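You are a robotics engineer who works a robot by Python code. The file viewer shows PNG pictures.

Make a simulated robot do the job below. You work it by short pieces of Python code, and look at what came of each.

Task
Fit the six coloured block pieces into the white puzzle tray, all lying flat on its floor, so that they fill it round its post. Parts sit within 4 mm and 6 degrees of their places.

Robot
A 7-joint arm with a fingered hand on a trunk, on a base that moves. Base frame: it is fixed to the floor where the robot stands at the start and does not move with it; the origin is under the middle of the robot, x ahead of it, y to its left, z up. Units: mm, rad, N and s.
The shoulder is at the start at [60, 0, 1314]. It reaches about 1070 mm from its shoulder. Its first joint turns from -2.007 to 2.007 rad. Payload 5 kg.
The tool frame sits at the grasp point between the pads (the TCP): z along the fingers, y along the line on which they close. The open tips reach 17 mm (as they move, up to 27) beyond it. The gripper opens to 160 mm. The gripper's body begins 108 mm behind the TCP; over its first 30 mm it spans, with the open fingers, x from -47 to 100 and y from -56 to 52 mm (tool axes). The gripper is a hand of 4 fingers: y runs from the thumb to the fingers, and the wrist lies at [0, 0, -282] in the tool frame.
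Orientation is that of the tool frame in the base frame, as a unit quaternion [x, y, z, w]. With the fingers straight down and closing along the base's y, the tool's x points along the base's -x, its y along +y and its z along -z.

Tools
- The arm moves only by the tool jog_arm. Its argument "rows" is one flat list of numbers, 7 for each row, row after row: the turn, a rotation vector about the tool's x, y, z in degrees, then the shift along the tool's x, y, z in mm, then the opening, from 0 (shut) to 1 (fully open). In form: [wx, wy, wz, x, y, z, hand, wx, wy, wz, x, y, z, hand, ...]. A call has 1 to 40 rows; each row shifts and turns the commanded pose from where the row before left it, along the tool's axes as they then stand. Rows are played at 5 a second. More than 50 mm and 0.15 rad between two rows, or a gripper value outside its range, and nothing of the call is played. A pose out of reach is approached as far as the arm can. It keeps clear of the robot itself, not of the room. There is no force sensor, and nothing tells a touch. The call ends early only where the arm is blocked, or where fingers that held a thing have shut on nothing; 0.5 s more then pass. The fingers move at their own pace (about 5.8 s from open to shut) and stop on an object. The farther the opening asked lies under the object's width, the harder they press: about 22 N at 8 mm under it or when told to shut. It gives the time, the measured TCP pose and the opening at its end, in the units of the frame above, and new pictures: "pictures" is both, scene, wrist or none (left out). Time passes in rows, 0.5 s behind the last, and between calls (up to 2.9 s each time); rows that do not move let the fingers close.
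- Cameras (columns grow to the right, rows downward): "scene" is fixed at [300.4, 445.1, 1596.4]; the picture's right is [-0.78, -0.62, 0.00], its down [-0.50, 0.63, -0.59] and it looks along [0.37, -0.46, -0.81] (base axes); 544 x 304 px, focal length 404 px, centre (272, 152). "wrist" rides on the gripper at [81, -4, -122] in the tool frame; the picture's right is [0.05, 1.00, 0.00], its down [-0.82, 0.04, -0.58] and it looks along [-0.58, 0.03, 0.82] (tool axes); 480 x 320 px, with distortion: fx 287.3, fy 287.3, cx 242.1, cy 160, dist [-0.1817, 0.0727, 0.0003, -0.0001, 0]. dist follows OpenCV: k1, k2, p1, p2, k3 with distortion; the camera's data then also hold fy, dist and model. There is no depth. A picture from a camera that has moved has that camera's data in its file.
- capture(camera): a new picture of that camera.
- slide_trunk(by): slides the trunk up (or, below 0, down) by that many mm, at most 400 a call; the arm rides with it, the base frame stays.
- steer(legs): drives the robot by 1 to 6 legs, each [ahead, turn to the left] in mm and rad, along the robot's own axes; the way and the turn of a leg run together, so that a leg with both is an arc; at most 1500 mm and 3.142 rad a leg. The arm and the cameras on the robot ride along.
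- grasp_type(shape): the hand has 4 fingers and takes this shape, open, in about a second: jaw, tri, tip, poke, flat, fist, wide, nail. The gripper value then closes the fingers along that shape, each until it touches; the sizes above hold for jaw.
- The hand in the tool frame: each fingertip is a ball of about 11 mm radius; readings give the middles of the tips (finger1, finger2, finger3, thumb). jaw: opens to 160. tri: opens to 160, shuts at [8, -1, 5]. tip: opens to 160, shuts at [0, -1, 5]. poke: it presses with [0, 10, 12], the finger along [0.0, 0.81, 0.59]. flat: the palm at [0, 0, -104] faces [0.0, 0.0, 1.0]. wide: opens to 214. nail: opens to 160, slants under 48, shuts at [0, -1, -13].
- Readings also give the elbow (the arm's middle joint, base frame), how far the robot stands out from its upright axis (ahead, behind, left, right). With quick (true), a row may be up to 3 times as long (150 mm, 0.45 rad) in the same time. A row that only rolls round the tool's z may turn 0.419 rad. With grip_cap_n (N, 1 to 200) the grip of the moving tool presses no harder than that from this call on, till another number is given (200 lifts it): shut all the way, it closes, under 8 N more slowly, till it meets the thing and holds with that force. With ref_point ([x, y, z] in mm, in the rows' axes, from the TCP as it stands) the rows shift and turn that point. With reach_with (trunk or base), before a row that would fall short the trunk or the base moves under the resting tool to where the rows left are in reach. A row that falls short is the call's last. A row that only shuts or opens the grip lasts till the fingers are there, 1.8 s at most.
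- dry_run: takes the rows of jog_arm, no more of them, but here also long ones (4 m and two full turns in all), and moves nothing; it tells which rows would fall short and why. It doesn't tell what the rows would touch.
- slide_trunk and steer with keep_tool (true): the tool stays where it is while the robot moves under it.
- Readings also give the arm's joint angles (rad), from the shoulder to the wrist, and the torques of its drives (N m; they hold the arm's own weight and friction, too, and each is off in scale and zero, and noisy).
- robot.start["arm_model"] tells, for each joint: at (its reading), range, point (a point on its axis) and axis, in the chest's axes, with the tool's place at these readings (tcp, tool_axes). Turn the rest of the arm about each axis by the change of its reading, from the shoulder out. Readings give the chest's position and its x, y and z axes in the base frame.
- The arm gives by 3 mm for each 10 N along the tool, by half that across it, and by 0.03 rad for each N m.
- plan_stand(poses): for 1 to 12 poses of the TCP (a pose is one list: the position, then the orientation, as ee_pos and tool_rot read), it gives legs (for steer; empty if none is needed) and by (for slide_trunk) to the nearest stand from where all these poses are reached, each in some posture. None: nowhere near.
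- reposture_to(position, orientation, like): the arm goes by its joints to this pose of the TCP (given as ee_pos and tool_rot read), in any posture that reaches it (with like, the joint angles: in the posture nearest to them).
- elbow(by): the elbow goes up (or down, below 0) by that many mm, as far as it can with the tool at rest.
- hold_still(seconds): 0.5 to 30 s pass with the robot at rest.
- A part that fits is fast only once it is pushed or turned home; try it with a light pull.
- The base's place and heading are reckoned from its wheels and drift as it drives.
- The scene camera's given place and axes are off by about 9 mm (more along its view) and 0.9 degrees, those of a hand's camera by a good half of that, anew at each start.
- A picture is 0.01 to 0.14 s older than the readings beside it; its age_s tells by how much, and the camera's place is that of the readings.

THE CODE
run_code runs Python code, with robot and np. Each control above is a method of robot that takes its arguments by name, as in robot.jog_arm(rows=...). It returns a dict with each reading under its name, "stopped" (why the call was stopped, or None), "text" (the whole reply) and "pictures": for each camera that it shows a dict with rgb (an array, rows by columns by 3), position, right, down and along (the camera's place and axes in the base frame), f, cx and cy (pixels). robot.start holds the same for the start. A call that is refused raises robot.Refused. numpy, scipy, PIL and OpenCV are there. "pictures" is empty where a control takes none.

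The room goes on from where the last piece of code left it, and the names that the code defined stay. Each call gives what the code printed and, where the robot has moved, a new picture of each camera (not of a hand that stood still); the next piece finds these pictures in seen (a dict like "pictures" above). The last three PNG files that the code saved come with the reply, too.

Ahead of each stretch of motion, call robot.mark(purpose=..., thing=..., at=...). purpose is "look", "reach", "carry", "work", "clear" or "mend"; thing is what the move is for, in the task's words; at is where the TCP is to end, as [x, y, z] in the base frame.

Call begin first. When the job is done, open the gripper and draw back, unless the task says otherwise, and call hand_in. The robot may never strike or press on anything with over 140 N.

Request:
begin()

```text
The code runs in /workdir/runs/start0.
time_s: 0.0
ee_pos: [447.3, -268.8, 1027.9]
tool_rot: [0.0, 1.0, 0.0, 0.0]
opening: 160.0
shape: jaw
fingertips: [[30.0, 90.6, 6.8], [0.0, 89.1, 6.6], [-29.8, 90.2, 6.8], [-0.3, -92.3, 3.9]]
joint angles: [0.752, 0.546, 0.169, 2.053, -0.332, 0.644, -2.201]
joint torques: [-1.16, -23.01, 1.21, -8.29, -0.27, 0.13, -0.36]
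elbow: [234.4, -156.1, 1622.9]
trunk travel left (down, up): [-923.0, 67.0]
robot x, y, heading: [-2.0, 0.4, -0.0]
stands out: [513.0, 302.0, 345.0, 377.0]
chest position: [-0.7, 0.0, 1314.1]
chest axes: [[1.0, 0.0, 0.0], [0.0, 1.0, 0.0], [0.0, 0.0, 1.0]]
at 0 s; pictures: scene, wrist
```

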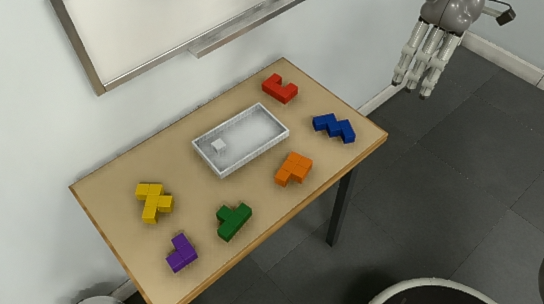

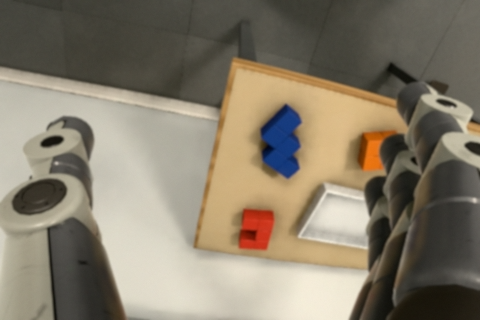

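```python
import numpy as np, cv2, os
from PIL import Image
s=robot.start
print(s.keys())
for k,v in s.items():
    if k not in('pictures','text'): print(k,v)
for c,p in s['pictures'].items():
    print(c,{k:v for k,v in p.items() if k!='rgb'})
def save(img,name,scale=1,interp=cv2.INTER_CUBIC):
    im=cv2.resize(np.ascontiguousarray(img),None,fx=scale,fy=scale,interpolation=interp)
    Image.fromarray(np.clip(im,0,255).astype(np.uint8)).save(name)
sc=s['pictures']['scene'];wr=s['pictures']['wrist']
save(sc['rgb'][40:304,60:400],'scene.png',4)
save(wr['rgb'],'wrist.png',3)
print(os.getcwd())
```

```text
dict_keys(['stopped', 'text', 'time_s', 'ee_pos', 'tool_rot', 'opening', 'shape', 'fingertips', 'joint angles', 'joint torques', 'elbow', 'trunk travel left (down, up)', 'robot x, y, heading', 'stands out', 'chest position', 'chest axes', 'pictures', 'arm_model'])
stopped None
time_s 0.0
ee_pos [447.3, -268.8, 1027.9]
tool_rot [0.0, 1.0, 0.0, 0.0]
opening 160.0
shape jaw
fingertips [[30.0, 90.6, 6.8], [0.0, 89.1, 6.6], [-29.8, 90.2, 6.8], [-0.3, -92.3, 3.9]]
joint angles [0.752, 0.546, 0.169, 2.053, -0.332, 0.644, -2.201]
joint torques [-1.16, -23.01, 1.21, -8.29, -0.27, 0.13, -0.36]
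elbow [234.4, -156.1, 1622.9]
trunk travel left (down, up) [-923.0, 67.0]
robot x, y, heading [-2.0, 0.4, -0.0]
stands out [513.0, 302.0, 345.0, 377.0]
chest position [-0.7, 0.0, 1314.1]
chest axes [[1.0, 0.0, 0.0], [0.0, 1.0, 0.0], [0.0, 0.0, 1.0]]
arm_model {'at': [0.75259, 0.54594, 0.16947, 2.05286, -0.33231, 0.64438, -2.20138], 'range': [[-1.95477, 1.95477], [-0.31416, 2.70526], [-2.56563, 2.56563], [0.03491, 2.56563], [-2.86234, 2.86234], [-2.86234, 2.86234], [-3.00197, 3.00197]], 'point': [[59.9, 0.0, -99.9], [59.9, 0.1, 0.1], [103.9, -41.1, 99.3], [235.4, -155.1, 310.5], [321.4, -205.6, 224.2], [447.4, -268.9, -2.9], [447.4, -268.9, -72.9]], 'axis': [[0.0, 0.0, -1.0], [0.6835, 0.7299, 0.0], [0.3789, -0.3548, 0.8547], [0.5685, 0.818, 0.0876], [0.4713, -0.2366, -0.8496], [0.5107, 0.6993, -0.5002], [0.0, 0.0, -1.0]], 'slides': [False, False, False, False, False, False, False], 'tcp': [447.4, -268.9, -284.7], 'tool_axes': [[-1.0, 0.0001, 0.0], [0.0001, 1.0, 0.0], [0.0, 0.0, -1.0]]}
scene {'position': array([ 300.4,  445.1, 1596.4]), 'right': array([-0.7808, -0.6247,  0.    ]), 'down': array([-0.5034,  0.6292, -0.5922]), 'along': array([ 0.37  , -0.4624, -0.8058]), 'f': 403.9, 'cx': 272.0, 'cy': 152.0, 'age_s': 0.12}
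wrist {'position': array([ 367. , -273. , 1151.5]), 'right': array([-5.150e-02,  9.987e-01, -4.000e-04]), 'down': array([0.8166, 0.0423, 0.5756]), 'along': array([ 0.575 ,  0.0293, -0.8177]), 'f': 287.3, 'cx': 242.1, 'cy': 160.0, 'fy': 287.3, 'dist': array([-1.817e-01,  7.270e-02,  3.000e-04, -1.000e-04,  0.000e+00]), 'model': 'radial', 'age_s': 0.128}
/workdir/runs/start0
at 0 s; pictures: scene.png, wrist.png
```

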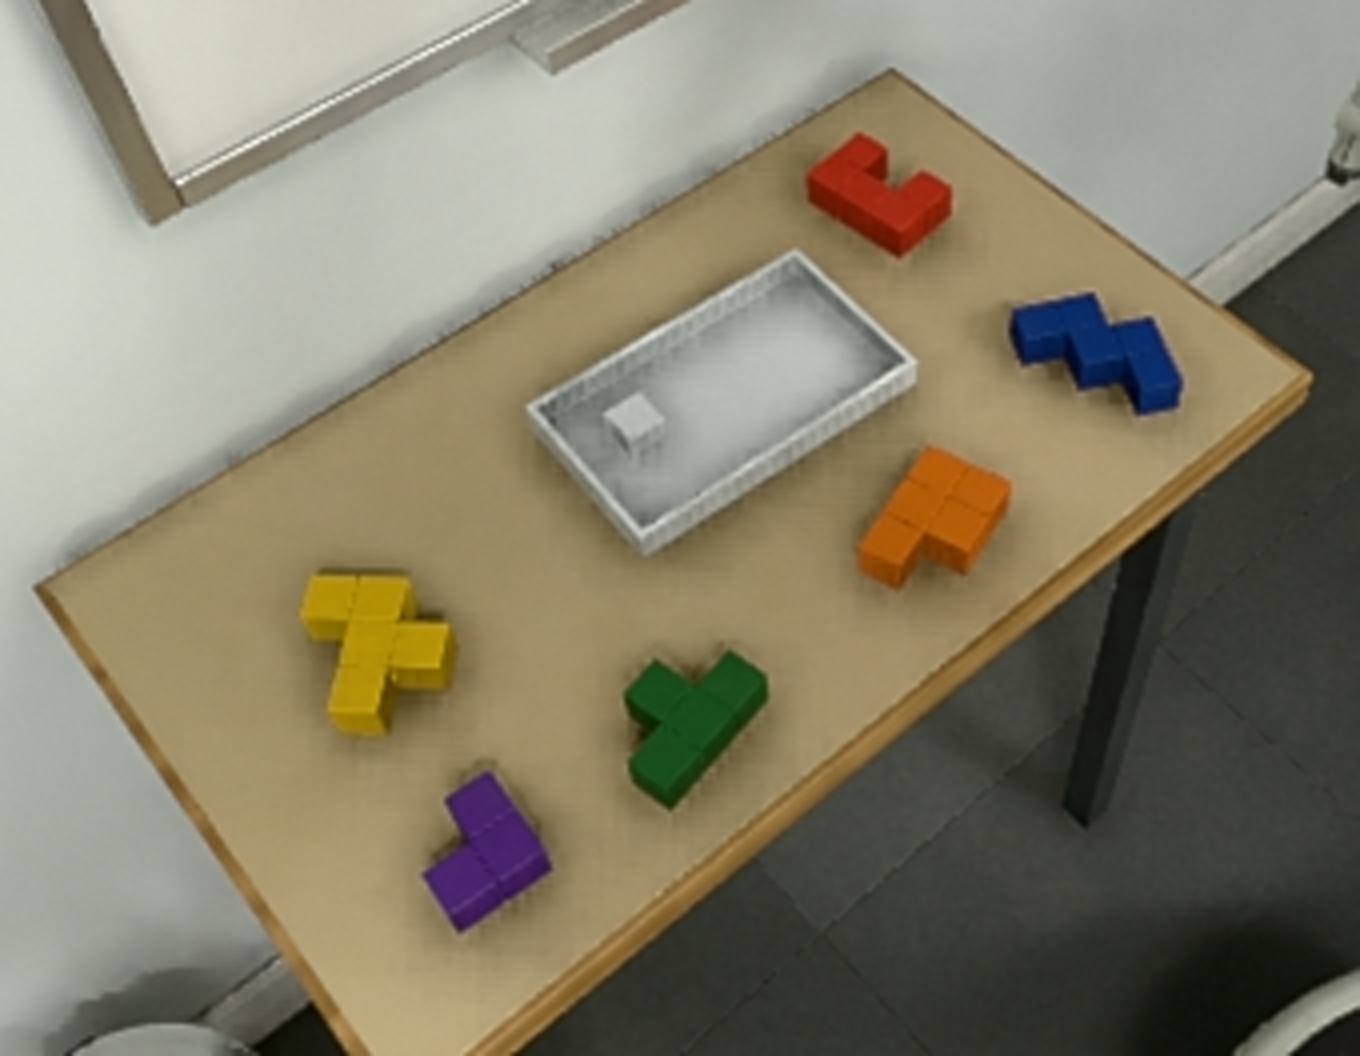

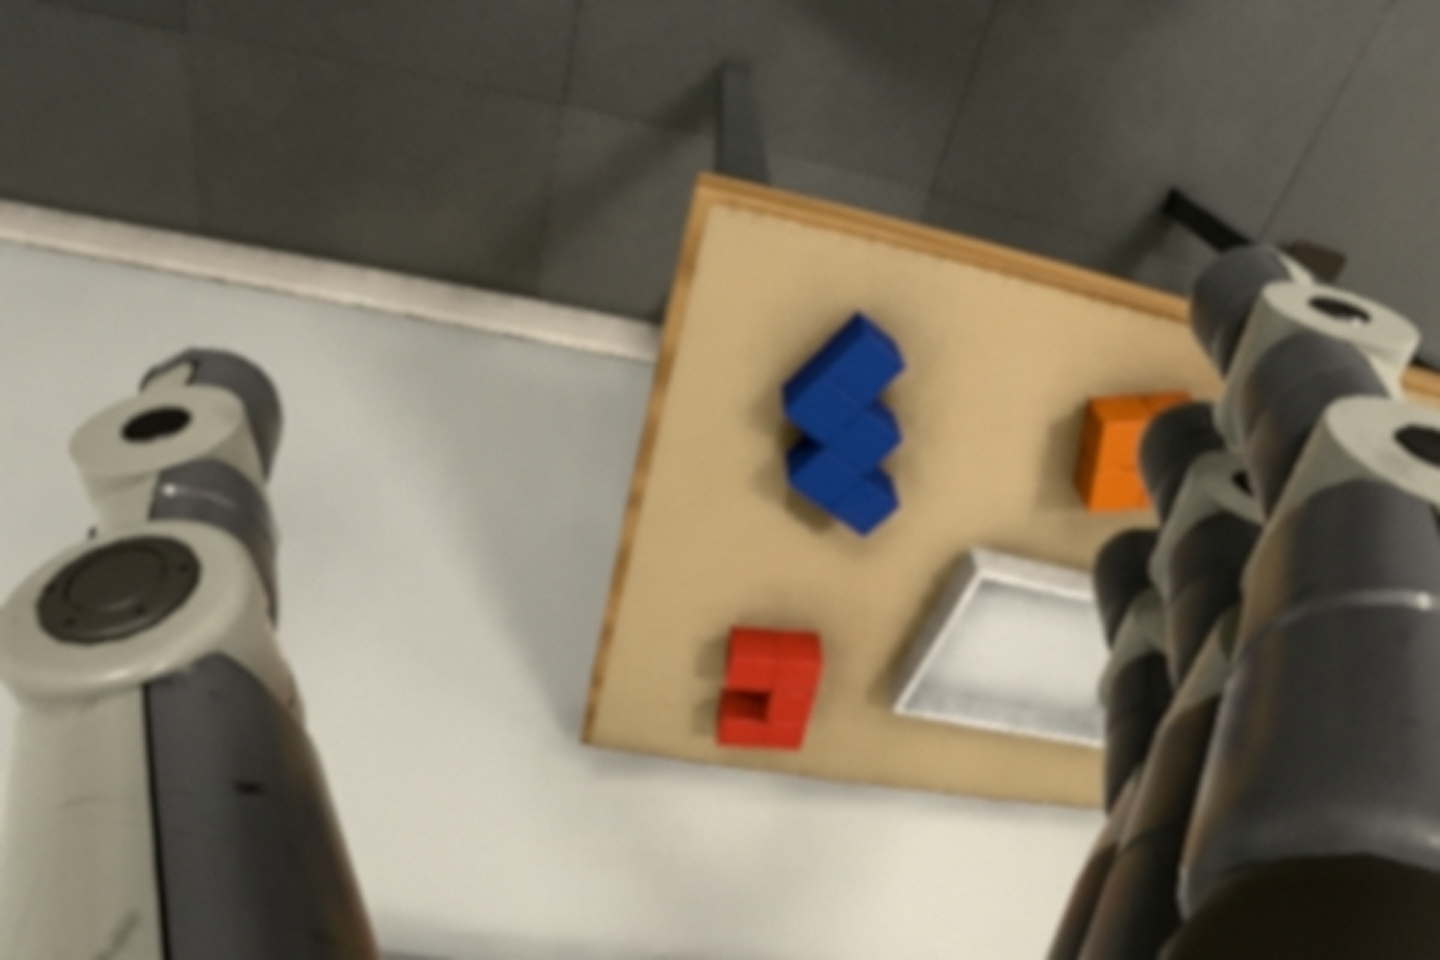

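```python
from scipy.spatial.transform import Rotation as Rot
from scipy.optimize import least_squares
def avgcap(cam,n=6):
    ps=[robot.capture(camera=cam)['pictures'][cam] for _ in range(n)]
    p=dict(ps[-1]); p['rgb']=np.mean([q['rgb'].astype(np.float32) for q in ps],0)
    print(cam,'noise',np.std(ps[0]['rgb'].astype(float)-ps[-1]['rgb']))
    return p
sc0=avgcap('scene',8); wr0=avgcap('wrist',8)
def camR(p):
    R=np.array([p['right'],p['down'],p['along']]).T
    u,_,vt=np.linalg.svd(R); return u@vt
def proj(p,X):
    X=np.atleast_2d(X).astype(float)
    c=(X-p['position'])@camR(p)
    x=c[:,0]/c[:,2];y=c[:,1]/c[:,2]
    if 'dist' in p:
        k1,k2,p1,p2,k3=p['dist'];r2=x*x+y*y
        f=1+k1*r2+k2*r2**2+k3*r2**3
        x,y=x*f+2*p1*x*y+p2*(r2+2*x*x), y*f+p1*(r2+2*y*y)+2*p2*x*y
    return np.c_[x*p['f']+p['cx'],y*p['f']+p['cy']]
def ray(p,uv):
    uv=np.atleast_2d(uv).astype(float)
    if 'dist' in p:
        K=np.array([[p['f'],0,p['cx']],[0,p['f'],p['cy']],[0,0,1]])
        n=cv2.undistortPointsIter(uv.reshape(-1,1,2),K,np.array(p['dist']),None,None,(3,50,1e-9)).reshape(-1,2)
    else: n=(uv-[p['cx'],p['cy']])/p['f']
    d=np.c_[n,np.ones(len(n))]@camR(p).T
    return d/np.linalg.norm(d,axis=1)[:,None]
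def onz(p,uv,z):
    d=ray(p,uv); t=(z-p['position'][2])/d[:,2]
    return p['position']+d*t[:,None]
def tri(obs):
    A=np.zeros((3,3));b=np.zeros(3)
    for p,uv in obs:
        d=ray(p,uv)[0];M=np.eye(3)-np.outer(d,d);A+=M;b+=M@p['position']
    X=np.linalg.solve(A,b)
    return X,[np.round(proj(p,X)[0]-uv,1) for p,uv in obs]
S=lambda u,v:np.array([u/4+60,v/4+40]); W=lambda u,v:np.array([u/3,v/3])
np.set_printoptions(precision=2,suppress=True,linewidth=160)
for n,a,b in [('tab near',(1311,374),(700,172)),('tab far',(892,68),(582,742)),('tray near',(916,360),(975,549)),('tray far',(797,250),(895,711)),('red',(808,179),(800,749)),('blue',(1011,310),(865,536))]:
    print(n,tri([(sc0,S(*a)),(wr0,W(*b))]))
save(sc0['rgb'][40:304,60:400],'scene.png',4)
```

```text
scene noise 1.1056557929492368
wrist noise 4.9237011618517545
tab near (array([ 479.32, -280.02,  752.52]), [array([1.3, 1.1]), array([-0.3,  3.2])])
tab far (array([ 895.34, -353.9 ,  748.04]), [array([-0. , -0.1]), array([ 0.1, -0.1])])
tray near (array([ 684.85, -111.3 ,  768.48]), [array([1. , 1.8]), array([-0.9,  2.9])])
tray far (array([ 811.6 , -136.68,  777.26]), [array([-0.1, -0.5]), array([ 0.2, -0.6])])
red (array([ 850.91, -195.94,  778.17]), [array([-0.2, -1. ]), array([ 0.6, -1.3])])
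blue (array([ 661.7 , -180.85,  780.37]), [array([-0. , -0.1]), array([ 0. , -0.1])])
at 0 s; pictures: scene.png
```

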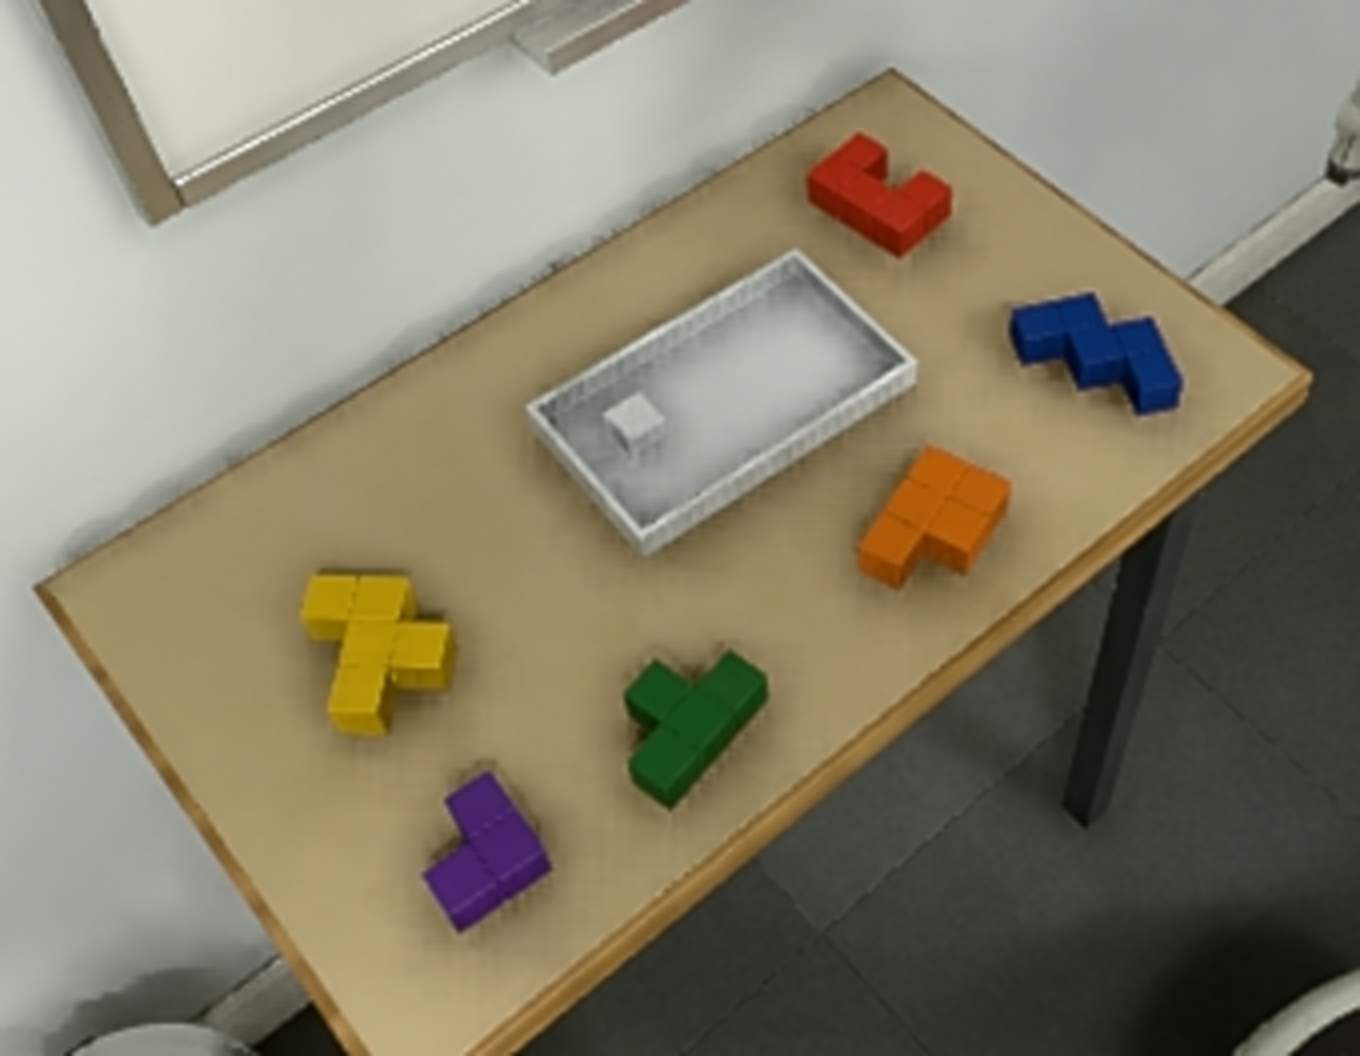

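```python
def ortho(p,z,x0,x1,y0,y1,s=2,grid=50):
    # picture: up = +x, right = -y
    xs=np.arange(x1,x0,-1/s);ys=np.arange(y1,y0,-1/s)
    Y,X=np.meshgrid(ys,xs)
    uv=proj(p,np.c_[X.ravel(),Y.ravel(),np.full(X.size,z)])-0.5
    im=cv2.remap(p['rgb'].astype(np.float32),uv[:,0].reshape(X.shape).astype(np.float32),uv[:,1].reshape(X.shape).astype(np.float32),cv2.INTER_CUBIC)
    im=np.clip(im,0,255).astype(np.uint8)
    if grid:
        for x in range(int(np.ceil(x0/grid)*grid),int(x1),grid):
            cv2.putText(im,str(x),(2,int((x1-x)*s)+4),0,0.45,(0,0,0),1)
            for y in range(int(np.ceil(y0/grid)*grid),int(y1),grid):
                cv2.drawMarker(im,(int((y1-y)*s),int((x1-x)*s)),(0,0,0),0,7,1)
        for y in range(int(np.ceil(y0/grid)*grid),int(y1),grid):
            cv2.putText(im,str(y),(int((y1-y)*s)-14,12),0,0.45,(0,0,0),1)
    return im
save(ortho(sc0,776,440,1080,-380,560,1.6),'o1.png')
save(sc0['rgb'][95:185,185:295],'tray.png',12)
```

```text
at 0 s; pictures: o1.png, tray.png
```

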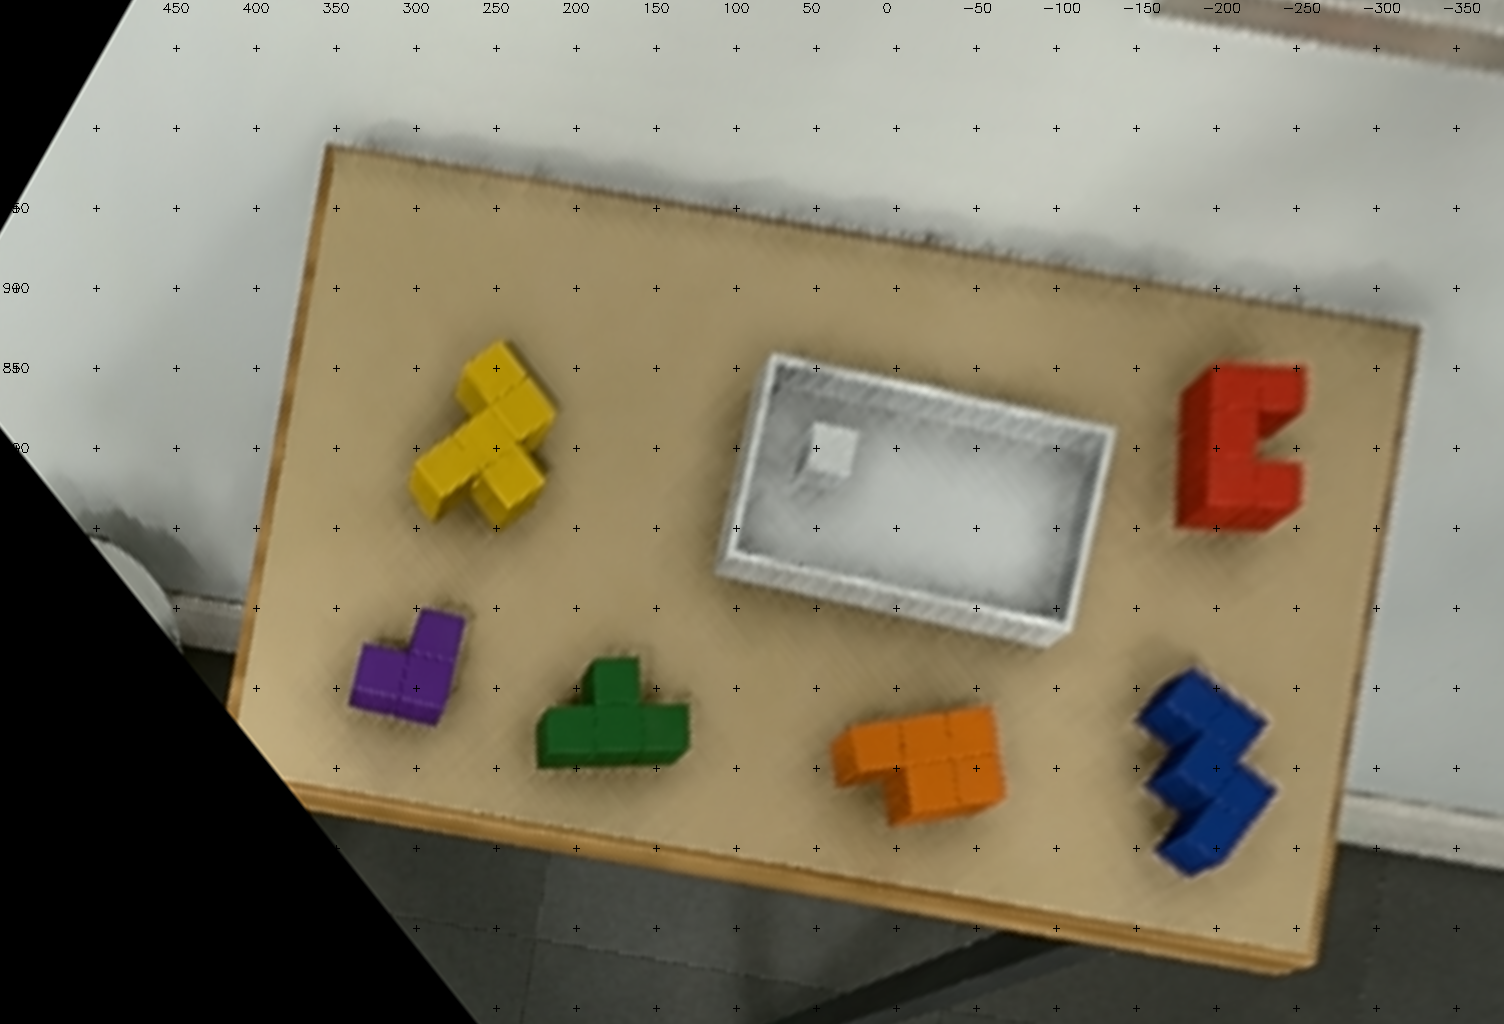

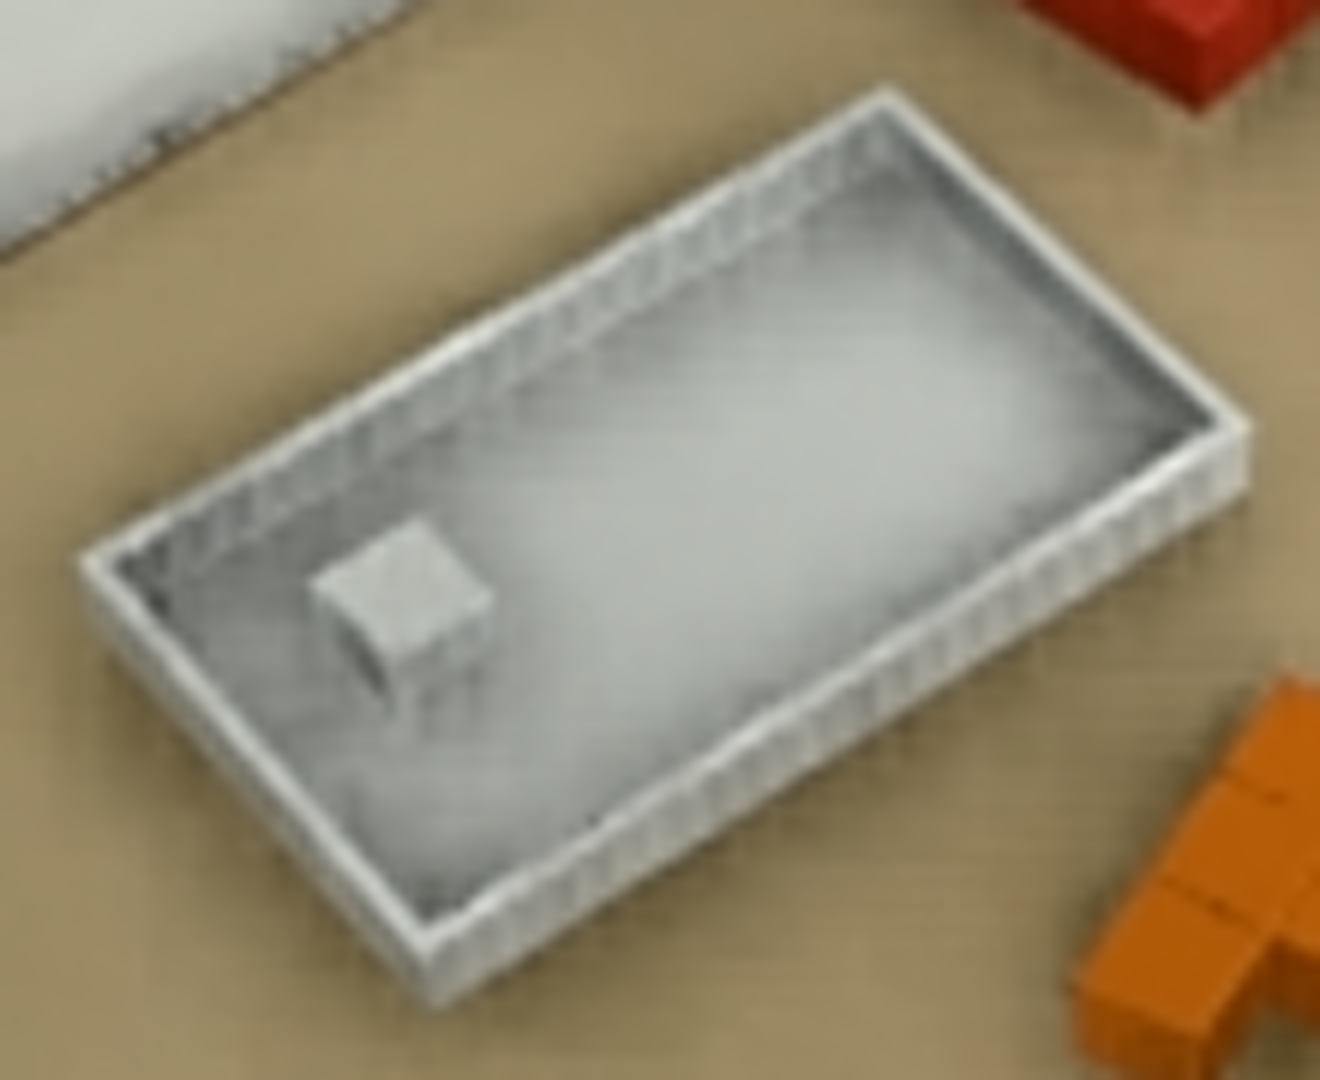

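```python
shapes={'yellow':[(0,0),(1,0),(1,1),(-1,0),(0,-1)],'orange':[(-1,0),(0,0),(1,0),(0,-1),(1,-1)],'green':[(-1,0),(0,0),(1,0),(0,1)],
'purple':[(0,0),(-1,0),(0,1)],'red':[(0,-1),(0,0),(0,1),(1,1),(1,-1)],'blue':[(0,0),(1,0),(1,1),(0,-1),(-1,-1)]}
def rotc(cs,k):
    for _ in range(k%4): cs=[(-b,a) for a,b in cs]
    return cs
def solve(post,flip=False):
    free={(a,b) for a in range(7) for b in range(4)}-{post}
    pl={}
    for n,cs in shapes.items():
        L=[];seenk=set()
        for f in ([0,1] if flip else [0]):
            for k in range(4):
                r=rotc([(-a,b) for a,b in cs] if f else cs,k)
                for oa in range(-2,9):
                    for ob in range(-2,6):
                        c=frozenset((a+oa,b+ob) for a,b in r)
                        if c<=free and c not in seenk: seenk.add(c);L.append((c,(oa,ob,k,f)))
        pl[n]=L
    out=[]
    def rec(fr,left,acc):
        if not fr: out.append(dict(acc));return
        c=min(fr)
        for n in left:
            for cs,inf in pl[n]:
                if c in cs and cs<=fr: rec(fr-cs,[m for m in left if m!=n],acc+[(n,(cs,inf))])
    rec(free,list(shapes),[])
    return out
def show(sol):
    for b in range(3,-1,-1):
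        print(' '.join(next((n[0].upper() for n,(cs,_) in sol.items() if (a,b) in cs),'#') for a in range(7)))
    print({n:v[1] for n,v in sol.items()})
sols=solve((1,2))
for so in sols: show(so)
print('with flips')
for so in solve((1,2),True): show(so)
```

```text
R R R G G G B
R # R Y G B B
O O Y Y B B P
O O O Y Y P P
{'orange': (1, 0, 2, 0), 'red': (1, 3, 3, 0), 'yellow': (3, 1, 3, 0), 'green': (4, 3, 2, 0), 'blue': (5, 2, 0, 0), 'purple': (6, 0, 0, 0)}
with flips
R R R G G G B
R # R Y G B B
O O Y Y B B P
O O O Y Y P P
{'orange': (1, 0, 2, 0), 'red': (1, 3, 3, 0), 'yellow': (3, 1, 3, 0), 'green': (4, 3, 2, 0), 'blue': (5, 2, 0, 0), 'purple': (6, 0, 0, 0)}
at 0 s; pictures: none, as the robot has not moved
```

```python
tc=onz(sc0,[S(1311,374),S(892,68),S(35,588),S(357,1056)],750);print('table',tc)
dv=tc[2]-tc[1];dv/=np.linalg.norm(dv);nw=np.array([dv[1],-dv[0],0]);print('normal',nw,'far edge',tc[1]@nw,'near edge',tc[0]@nw)
print('wall foot', onz(sc0,[S(1240,305),S(1358,218)],0)@nw, onz(wr0,[W(100,262),W(600,355)],0)@nw)
def onplane(p,uv,n,d0):
    d=ray(p,uv);t=(d0-p['position']@n)/(d@n);return p['position']+d*t[:,None]
save(sc0['rgb'][0:110,60:320],'wb.png',6)
for off in (0,20,40):
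    print(off,onplane(sc0,[S(155,225),S(510,38),S(553,73),(305,0)],nw,tc[1]@nw+off))
save(sc0['rgb'][0:304,320:544],'rob.png',4)
```

```text
table [[ 484.39 -283.46  750.  ]
 [ 893.6  -351.65  750.  ]
 [1010.71  352.77  750.  ]
 [ 644.21  415.68  750.  ]]
normal [ 0.99 -0.16  0.  ] far edge 939.1715373512704 near edge 524.3167454403997
wall foot [926.54 921.16] [1008.78 1016.25]
0 [[ 984.74  196.54  956.56]
 [ 946.25  -34.95  956.01]
 [ 942.25  -59.05  914.86]
 [ 880.16 -432.48  914.52]]
20 [[1003.86  189.59  938.69]
 [ 964.3   -48.36  938.12]
 [ 960.18  -73.13  895.81]
 [ 896.36 -457.    895.47]]
40 [[1022.98  182.65  920.81]
 [ 982.34  -61.77  920.22]
 [ 978.11  -87.22  876.77]
 [ 912.56 -481.52  876.42]]
at 0 s; pictures: wb.png, rob.png
```

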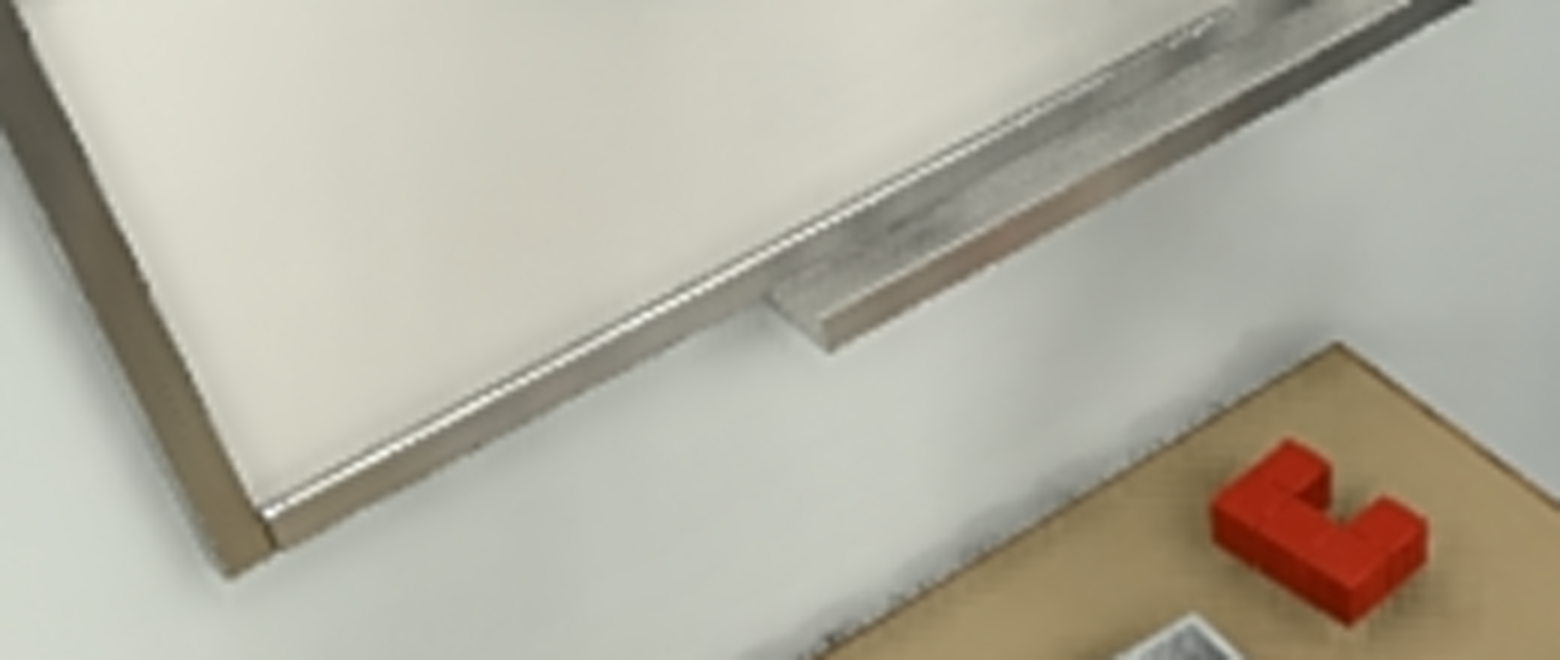

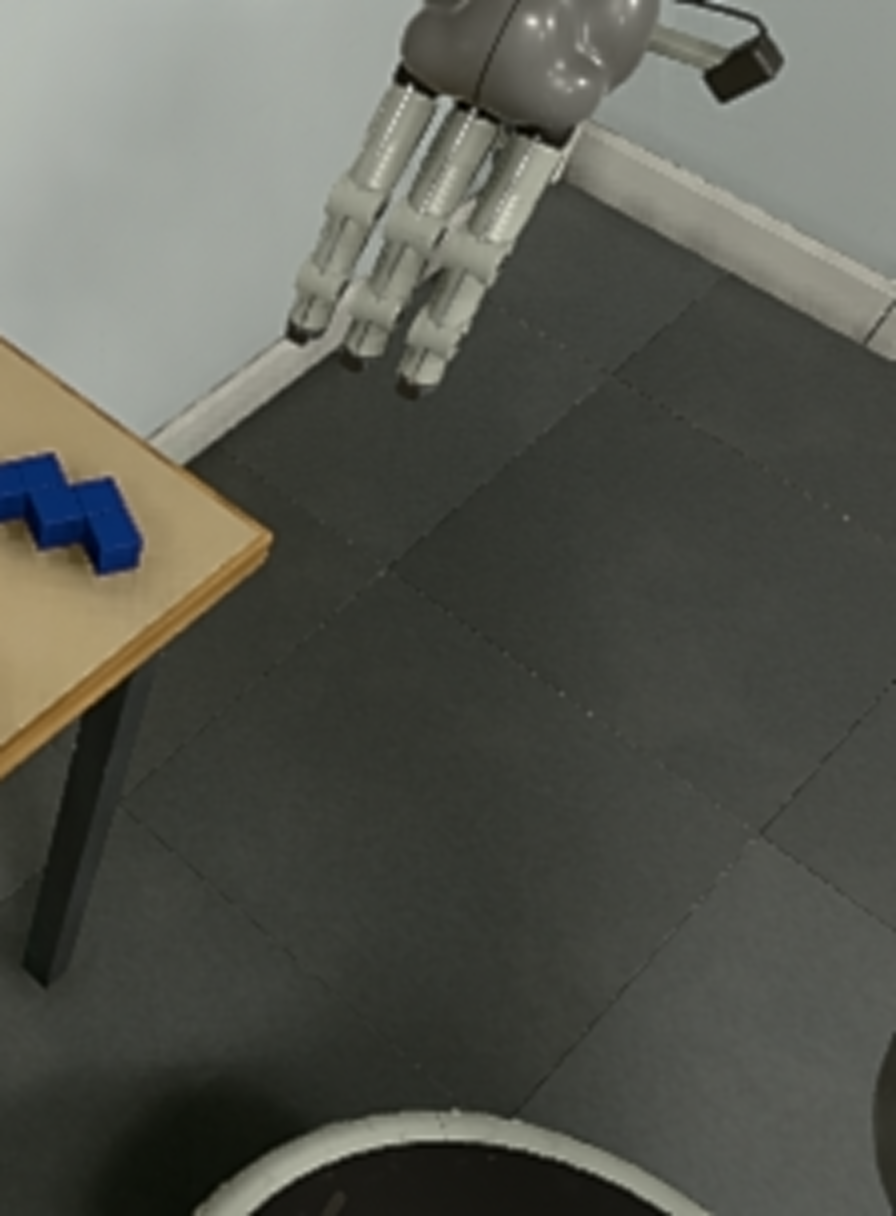

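```python
lib=r'''
import numpy as np, cv2, copy
from scipy.ndimage import map_coordinates, gaussian_filter1d
def outline(cells):
    cs=set(cells);E={}
    for a,b in cs:
        for (da,db),p,q in [((0,-1),(-1,-1),(1,-1)),((1,0),(1,-1),(1,1)),((0,1),(1,1),(-1,1)),((-1,0),(-1,1),(-1,-1))]:
            if (a+da,b+db) not in cs: E[(2*a+p[0],2*b+p[1])]=(2*a+q[0],2*b+q[1])
    s=min(E);P=[s]
    while E[P[-1]]!=s:P.append(E[P[-1]])
    P=np.array(P)/2.
    d0=P-np.roll(P,1,0);d1=np.roll(P,-1,0)-P
    k=np.abs(d0-d1).sum(1)>0
    P=P[k];d0=d0[k];d1=d1[k]
    n0=np.c_[d0[:,1],-d0[:,0]];n1=np.c_[d1[:,1],-d1[:,0]]
    return P,n0,n1
OUT={n:outline(c) for n,c in shapes.items()}
SQ=outline([(0,0)])
def prism_edges(V,n0,n1,z0,z1,tag,sgn=1):
    A=[];B=[];I=[];m=len(V)
    for i in range(m):
        j=(i+1)%m;n=np.r_[sgn*n1[i],0];np_=np.r_[sgn*n0[i],0]
        A+=[[*V[i],z1],[*V[i],z0],[*V[i],z0]];B+=[[*V[j],z1],[*V[j],z0],[*V[i],z1]]
        I+=[(tag,'top',n,None),(tag,'bot',n,None),(tag,'ver',n,np_)]
    return A,B,I
def prism_pts(V,z0,z1):
    m=len(V);V2=np.roll(V,-1,0);A=np.zeros((m,3,3));B=np.zeros((m,3,3))
    A[:,:,:2]=V[:,None];A[:,:,2]=[z1,z0,z0];B[:,:2,:2]=V2[:,None];B[:,2,:2]=V;B[:,:,2]=[z1,z0,z1]
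    return A.reshape(-1,3),B.reshape(-1,3)
def prisms(n,G):
    c=G['c'][0]
    if n=='tray':
        P,n0,n1=SQ;e=G['e'][0];t=G['t'][0];H=G['H'][0];f=G['fl'][0]
        Vi=P*[7*c,4*c]+e*(n0+n1)
        return [(Vi+t*(n0+n1),n0,n1,0,H,'out',1),(Vi,n0,n1,f,H,'in',-1),(P*c-G['pg'][0]*(n0+n1)+[-2*c,0.5*c],n0,n1,f,G['pH'][0],'post',1)]
    P,n0,n1=OUT[n]
    return [(P*c-G['g'][0]*(n0+n1),n0,n1,0,G['h'][0],'p',1)]
def edges(n,G):
    A=[];B=[];I=[]
    for pr in prisms(n,G):
        a,b,i=prism_edges(*pr);A+=a;B+=b;I+=i
    return np.array(A,float),np.array(B,float),I
def edges_fast(n,G):
    L=[prism_pts(pr[0],pr[3],pr[4]) for pr in prisms(n,G)]
    return np.vstack([l[0] for l in L]),np.vstack([l[1] for l in L])
def boxes(n,G):
    c=G['c'][0]
    if n=='tray':
        e=G['e'][0];t=G['t'][0];H=G['H'][0];a=3.5*c+e;b=2*c+e;q=c/2-G['pg'][0]
        return np.array([[[-a-t,-b-t,0],[a+t,-b,H]],[[-a-t,b,0],[a+t,b+t,H]],[[-a-t,-b,0],[-a,b,H]],[[a,-b,0],[a+t,b,H]],[[-2*c-q,c/2-q,0],[-2*c+q,c/2+q,G['pH'][0]]]])
    q=c/2-G['g'][0];h=G['h'][0];cs=shapes[n];L=[]
    for a,b in cs:
        for da,db in((1,0),(0,1)):
            if (a+da,b+db) in cs:L.append([[a*c-q,b*c-q,0],[(a+da)*c+q,(b+db)*c+q,h]])
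    return np.array(L)
def Rz(d): 
    a=np.radians(d);return np.array([[np.cos(a),-np.sin(a),0],[np.sin(a),np.cos(a),0],[0,0,1]])
def Rv(d): return cv2.Rodrigues(np.radians(np.array(d,float)))[0]
R0=np.diag([-1.,1,-1])
def toolpose(v,G):
    d=G.get('v_'+v['id'],np.zeros(6))
    return v['tp']+d[:3],Rv(d[3:])@v['tR']
def campose(v,G):
    if v['cam']=='scene':
        d=G['sc'];return v['p']['position']+d[:3],v['R']@Rv(d[3:])
    d=G['wc'];tp,tR=toolpose(v,G)
    return tp+tR@(WC_P+d[:3]),tR@WC_R@Rv(d[3:])
def camdict(v,G):
    p=dict(v['p']);C,R=campose(v,G);p['position']=C;p['right'],p['down'],p['along']=R.T;return p
def objpose(key,v,G):
    # key: name:kind[:tag]; T on table, F on tray floor (tray frame), H held (tool frame), X free (tray frame)
    kind=key.split(':')[1];q=G[key]
    if kind=='T': return np.array([q[0],q[1],G['zt'][0]]),Rz(q[2])
    if kind in'FX':
        p,R=objpose(v['tray'],v,G)
        if kind=='F': return p+R@np.array([q[0],q[1],G['fl'][0]]),R@Rz(q[2])
        return p+R@q[:3],R@Rv([q[3],q[4],0])@Rz(q[5])
    tp,tR=toolpose(v,G)
    return tp+tR@R0@q[:3],tR@R0@Rv([q[3],q[4],0])@Rz(q[5])
def projCR(p,C,R,X):
    c=(X-C)@R;x=c[:,0]/c[:,2];y=c[:,1]/c[:,2]
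    if 'dist' in p:
        k1,k2,p1,p2,k3=p['dist'];r2=x*x+y*y;f=1+k1*r2+k2*r2**2
        x,y=x*f+2*p1*x*y+p2*(r2+2*x*x), y*f+p1*(r2+2*y*y)+2*p2*x*y
    return np.c_[x*p['f']+p['cx'],y*p['f']+p['cy']]
def occluded(X,C,v,G):
    occ=np.zeros(len(X),bool)
    for key in v['objs']:
        p,R=objpose(key,v,G);x=(X-p)@R;c=(C-p)@R;d=c-x;d=np.where(np.abs(d)<1e-9,1e-9,d)
        for lo,hi in boxes(key.split(':')[0],G):
            t0=(lo+.05-x)/d;t1=(hi-.05-x)/d
            tn=np.minimum(t0,t1).max(1);tf=np.maximum(t0,t1).min(1)
            occ|=(tf>np.maximum(tn,0))&(tn<1)
    return occ
def samples(v,G,step=3,margin=2.5):
    C,Rc=campose(v,G);p=v['p'];Hh,Ww=p['rgb'].shape[:2];out={}
    for key in v['objs']:
        n=key.split(':')[0];A,B,I=edges(n,G);o,R=objpose(key,v,G);A=A@R.T+o;B=B@R.T+o
        ei=[];tt=[];sil=[]
        for i,(a,b,inf) in enumerate(zip(A,B,I)):
            if min((a-C)@Rc[:,2],(b-C)@Rc[:,2])<5 and max((a-C)@Rc[:,2],(b-C)@Rc[:,2])<30: continue
            fr=(R@inf[2])@(C-a)>0
            if inf[1]=='bot' and not fr: continue
            s_=True
            if inf[1]=='top': s_=not fr
            if inf[1]=='ver':
                f2=(R@inf[3])@(C-a)>0
                if not(fr or f2):continue
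                s_=fr!=f2
            u=(a-C)/np.linalg.norm(a-C);w=(b-C)/np.linalg.norm(b-C);L=np.arccos(np.clip(u@w,-1,1))*p['f']
            if L<2*margin+.5: continue
            k=int((L-2*margin)/step)+1;t=(margin+(np.arange(k)+.5)*(L-2*margin)/k)/L
            ei+=[i]*k;tt+=list(t);sil+=[s_]*k
        if not ei: continue
        ei=np.array(ei);tt=np.array(tt);sil=np.array(sil)
        X=A[ei]+(B[ei]-A[ei])*tt[:,None];uv=projCR(p,C,Rc,X)
        tg=projCR(p,C,Rc,X+(B[ei]-A[ei])*1e-3)-uv;tg/=np.linalg.norm(tg,axis=1)[:,None]
        cc=(X-C)@Rc
        ok=(cc[:,2]>20)&(uv[:,0]>5)&(uv[:,0]<Ww-5)&(uv[:,1]>5)&(uv[:,1]<Hh-5)&~occluded(X,C,v,G)
        if v.get('mask') is not None:
            ok&=v['mask'][np.clip(uv[:,1],0,Hh-1).astype(int),np.clip(uv[:,0],0,Ww-1).astype(int)]==0
        if ok.any(): out[key]=dict(ei=ei[ok],t=tt[ok],uv=uv[ok],tg=tg[ok],sil=sil[ok],kind=np.array([I[i][0]+I[i][1] for i in ei[ok]]))
    return out
def measure(v,G,rad=3,thr=3.0):
    sm=samples(v,G,step=3 if v['cam']=='wrist' else 2,margin=3 if v['cam']=='wrist' else 1.5);img=v['p']['rgb'].astype(np.float32)
    if not sm: v['m']={};return
    dn=samples(v,G,step=1,margin=0.1)
    AU=np.vstack([d['uv'] for d in dn.values()]);AT=np.vstack([d['tg'] for d in dn.values()]);AI=np.concatenate([d['ei']+1000*v['objs'].index(k) for k,d in dn.items()])
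    M={}
    sep=v.get('sep',4.0 if v['cam']=='wrist' else 1.6)
    for key,d in sm.items():
        if key in v.get('skip',()): continue
        uv=d['uv'];tg=d['tg'];nr=np.c_[-tg[:,1],tg[:,0]]
        D=AU[None]-uv[:,None];dt=np.abs((D*tg[:,None]).sum(2));dnn=(D*nr[:,None]).sum(2)
        oth=(AI[None]!=(d['ei']+1000*v['objs'].index(key))[:,None])&(dt<1.0)&(np.abs(tg@AT.T)>0.6)
        hi=np.where(oth&(dnn>0),dnn,99).min(1);lo=np.where(oth&(dnn<=0),dnn,-99).max(1)
        ss=np.arange(-rad-1.5,rad+1.51,.25);prof=0
        for o in(-1,0,1):
            Q=uv[:,None]+nr[:,None]*ss[None,:,None]+tg[:,None]*o*(1 if v['cam']=='wrist' else .6)-.5
            prof=prof+cv2.remap(img,Q[...,0].astype(np.float32),Q[...,1].astype(np.float32),cv2.INTER_CUBIC)/3
        gr=np.linalg.norm(gaussian_filter1d(prof,2.4,axis=1,order=1,mode='nearest'),axis=2)*4
        pk=np.zeros_like(gr,bool);pk[:,1:-1]=(gr[:,1:-1]>gr[:,:-2])&(gr[:,1:-1]>=gr[:,2:])
        sc_=gr*pk*(np.abs(ss)<=rad)*np.exp(-.5*(ss/rad)**2)*(ss[None]<hi[:,None]*.6)*(ss[None]>lo[:,None]*.6)
        j=np.clip(sc_.argmax(1),1,len(ss)-2);r=np.arange(len(j));g0,g1,g2=gr[r,j-1],gr[r,j],gr[r,j+1]
        off=ss[j]+.25*.5*(g0-g2)/np.minimum(g0-2*g1+g2,-1e-6)
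        ok=(sc_.max(1)>0)&(g1>thr)&(hi>sep)&(lo<-sep)
        w=np.clip(g1/20,.15,1)*np.where(d['sil'],1,.6)
        w=w*np.where(np.isin(d['kind'],['inbot','postbot','inver']),.3,1)
        if ok.sum()>0: M[key]=dict(ei=d['ei'][ok],t=d['t'][ok],q=(uv+nr*off[:,None])[ok],n=nr[ok],w=w[ok],kind=d['kind'][ok],sil=d['sil'][ok])
    v['m']=M
def vres(v,G,EC,raw=False):
    C,Rc=campose(v,G);o_={}
    for key,m in v['m'].items():
        n=key.split(':')[0]
        if n not in EC: EC[n]=edges_fast(n,G)
        A,B=EC[n];o,R=objpose(key,v,G)
        X=(A[m['ei']]+(B[m['ei']]-A[m['ei']])*m['t'][:,None])@R.T+o
        r=((projCR(v['p'],C,Rc,X)-m['q'])*m['n']).sum(1)
        o_[key]=r if raw else np.sign(r)*np.sqrt(np.log1p((r/RS[0])**2))*RS[0]*m['w']/.6*v.get('w',1)
    return o_
RS=[0.6]
def fit(views,free,rads=(3,2,1.5),verbose=True):
    sizes=[len(G[k]) for k in free];ix=np.r_[0,np.cumsum(sizes)]
    def un(x):
        for k,a,b in zip(free,ix[:-1],ix[1:]):G[k]=x[a:b].copy()
    def vr(v,EC):
        L=list(vres(v,G,EC).values());return np.concatenate(L) if L else np.zeros(0)
    def pr():
        return np.concatenate([(G[k]-PRI[k][0])/PRI[k][1] if k in PRI else (G[k]-X0[k])/30 for k in free])
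    def f(x):
        un(x);EC={};return np.concatenate([vr(v,EC) for v in views]+[pr()])
    def dep(k,v):
        if k.startswith('v_'):return k=='v_'+v['id']
        if ':' in k:return k in v['objs'] or k==v['tray']
        if k=='sc':return v['cam']=='scene'
        if k=='wc':return v['cam']=='wrist'
        return True
    def jac(x):
        un(x);EC0={};b=[vr(v,EC0) for v in views]+[pr()];o=np.r_[0,np.cumsum([len(q) for q in b])];J=np.zeros((o[-1],len(x)))
        for k,a in zip(free,ix):
            for i in range(len(G[k])):
                G[k][i]+=1e-4;EC={} if len(G[k])==1 else EC0
                for j,v in enumerate(views):
                    if dep(k,v):J[o[j]:o[j+1],a+i]=(vr(v,EC)-b[j])/1e-4
                J[o[-2]:,a+i]=(pr()-b[-1])/1e-4;G[k][i]-=1e-4
        return J
    for rad in rads:
        RS[0]=max(.6,rad/3);X0={k:G[k].copy() for k in free}
        for v in views: measure(v,G,rad if v['cam']=='wrist' else min(rad,3))
        r=least_squares(f,np.concatenate([G[k] for k in free]),jac=jac,max_nfev=12,x_scale='jac');un(r.x)
    sd=np.sqrt(np.diag(np.linalg.inv(r.jac.T@r.jac)))
    if verbose:
        for k,a,b in zip(free,ix[:-1],ix[1:]):
            if verbose is True or k in verbose: print(k,G[k],'+-',sd[a:b])
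        for v in (views if verbose is True else views[-2:]): print(' ',v['id'],v['cam'],{k.split(':')[0][:3]:(len(q),round(float(np.median(np.abs(q))),2)) for k,q in vres(v,G,{},True).items()})
def overlay(v,name,scale=3,crop=None,pts=False):
    im=np.clip(cv2.resize(v['p']['rgb'].astype(np.float32),None,fx=scale,fy=scale,interpolation=cv2.INTER_CUBIC),0,255).astype(np.uint8)
    for key,d in samples(v,G,step=1.5 if scale<6 else .7,margin=.1).items():
        for u in d['uv']: cv2.circle(im,tuple(int(q) for q in np.round((u*scale-.5)*16)),10,(0,255,255) if not key.startswith('tray') else (255,0,255),-1,cv2.LINE_AA,4)
    if pts:
        for m in v['m'].values():
            for u in m['q']: cv2.circle(im,tuple(int(q) for q in np.round((u*scale-.5)*16)),16,(0,0,0),-1,cv2.LINE_AA,4)
    if crop: im=im[crop[1]*scale:crop[3]*scale,crop[0]*scale:crop[2]*scale]
    Image.fromarray(im).save(name)
def mkview(id,cam,p,st,objs,mask=None):
    return dict(id=id,cam=cam,p=p,R=camR(p),tp=np.array(st['ee_pos'],float),tR=Rot.from_quat(st['tool_rot']).as_matrix(),objs=list(objs),mask=mask,tray=[o for o in objs if o.startswith('tray')][0],st={k:q for k,q in st.items() if k!='pictures'})
def polymask(polys,scale=3,shape=(320,480)):
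    m=np.zeros(shape,np.uint8)
    for P in polys: cv2.fillPoly(m,[np.round(np.array(P)/scale).astype(np.int32)],1)
    return m
'''
exec(lib)
tR=Rot.from_quat(s['tool_rot']).as_matrix()
print('cam in tool',tR.T@(wr0['position']-s['ee_pos']),tR.T@camR(wr0))
r=robot.capture(camera='wrist');print({k:v for k,v in r.items() if k!='pictures'},r['pictures']['wrist']['position'])
```

```text
cam in tool [  80.3   -4.2 -123.6] [[ 0.05 -0.82 -0.57]
 [ 1.    0.04  0.03]
 [ 0.   -0.58  0.82]]
{'stopped': None, 'text': 'taken', 'taken': ''} [ 367.  -273.  1151.5]
at 0 s; pictures: none, as the robot has not moved
```

```python
WC_P=tR.T@(wr0['position']-s['ee_pos']);WC_R=tR.T@camR(wr0)
A_=lambda *a:np.array(a,float)
def o2w(u,v):return 1080-v/1.6,560-u/1.6
G=dict(c=A_(29.3),g=A_(.5),h=A_(25),e=A_(.5),t=A_(6),H=A_(24),fl=A_(3),pg=A_(.5),pH=A_(25),zt=A_(751),sc=np.zeros(6),wc=np.zeros(6))
G['tray:T']=A_(*o2w(922,492),-90-12.4)
G['yellow:T']=A_(*o2w(487,440),-90+37);G['orange:T']=A_(*o2w(926,740),-90+8);G['green:T']=A_(*o2w(618,728),-89)
G['purple:T']=A_(*o2w(434,680),-100);G['red:T']=A_(*o2w(1235,433),-91);G['blue:T']=A_(*o2w(1208,760),-90+54)
PRI={'sc':(np.zeros(6),A_(7,7,7,.6,.6,.6)),'wc':(np.zeros(6),A_(3.5,3.5,3.5,.4,.4,.4)),'e':(A_(.5),1.),'g':(A_(.5),1.),'pg':(A_(.5),1.),'fl':(A_(3),2.)}
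objs=[k for k in G if ':' in k]
m0=polymask([[(0,560),(60,420),(170,335),(260,345),(300,420),(295,650),(400,960),(0,960)],[(1035,960),(1090,780),(1078,560),(1125,515),(1125,420),(1180,385),(1180,260),(1270,230),(1440,320),(1440,960)]])
V=[mkview('s0','scene',sc0,s,objs),mkview('w0','wrist',wr0,s,objs,m0)]
import time;t0=time.time()
fit(V[:1],objs+['c','h','H','t','pH'],(2,1.5,1.5))
fit(V,objs+['c','h','H','t','pH','zt','sc','wc','g','e','pg','fl'],(5,3,2,1.5))
print(time.time()-t0)
overlay(V[0],'a.png',5,(110,55,380,290));overlay(V[1],'b.png',6,(220,85,400,260))
```

```text
tray:T [ 775.05  -17.93 -102.42] +- [0.35 0.37 0.14]
yellow:T [805.33 257.15 -53.55] +- [0.34 0.28 0.46]
orange:T [617.69 -16.91 -81.64] +- [0.31 0.43 0.61]
green:T [624.41 174.19 -88.36] +- [0.26 0.35 0.51]
purple:T [ 653.47  293.53 -103.32] +- [0.35 0.44 0.84]
red:T [ 807.72 -209.23  -92.2 ] +- [0.54 0.44 0.83]
blue:T [ 600.92 -192.81  -36.76] +- [0.37 0.43 0.63]
c [30.02] +- [0.07]
h [26.18] +- [0.43]
H [20.26] +- [0.72]
t [5.65] +- [0.3]
pH [19.52] +- [1.22]
  s0 scene {'tra': (367, 0.11), 'yel': (86, 0.15), 'ora': (70, 0.09), 'gre': (80, 0.09), 'pur': (47, 0.11), 'red': (72, 0.09), 'blu': (72, 0.12)}
tray:T [ 777.24  -17.04 -102.95] +- [5.12 3.96 0.35]
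yellow:T [809.55 257.65 -54.03] +- [5.64 5.   0.55]
orange:T [619.19 -13.87 -81.96] +- [4.04 3.66 0.6 ]
green:T [627.48 176.32 -88.8 ] +- [4.28 4.24 0.61]
purple:T [ 657.51  295.   -103.7 ] +- [4.69 4.96 0.91]
red:T [ 808.25 -207.52  -93.  ] +- [5.45 4.24 0.68]
blue:T [ 601.29 -188.67  -37.1 ] +- [3.97 3.68 0.44]
c [29.94] +- [0.29]
h [26.53] +- [0.53]
H [19.73] +- [0.72]
t [5.88] +- [0.33]
pH [19.55] +- [1.39]
zt [752.79] +- [5.84]
sc [-0.82  0.55 -0.57  0.09 -0.16  0.55] +- [4.75 6.02 5.17 0.18 0.24 0.27]
wc [-0.32 -0.06 -0.16  0.1   0.13 -0.04] +- [3.15 3.34 3.27 0.21 0.3  0.26]
g [0.58] +- [0.15]
e [0.65] +- [0.37]
pg [0.77] +- [0.57]
fl [2.54] +- [1.34]
  s0 scene {'tra': (366, 0.08), 'yel': (89, 0.14), 'ora': (71, 0.09), 'gre': (78, 0.1), 'pur': (47, 0.13), 'red': (70, 0.08), 'blu': (72, 0.12)}
  w0 wrist {'tra': (28, 0.14), 'ora': (28, 0.19), 'red': (38, 0.11), 'blu': (73, 0.18)}
2.134956121444702
at 0 s; pictures: a.png, b.png
```

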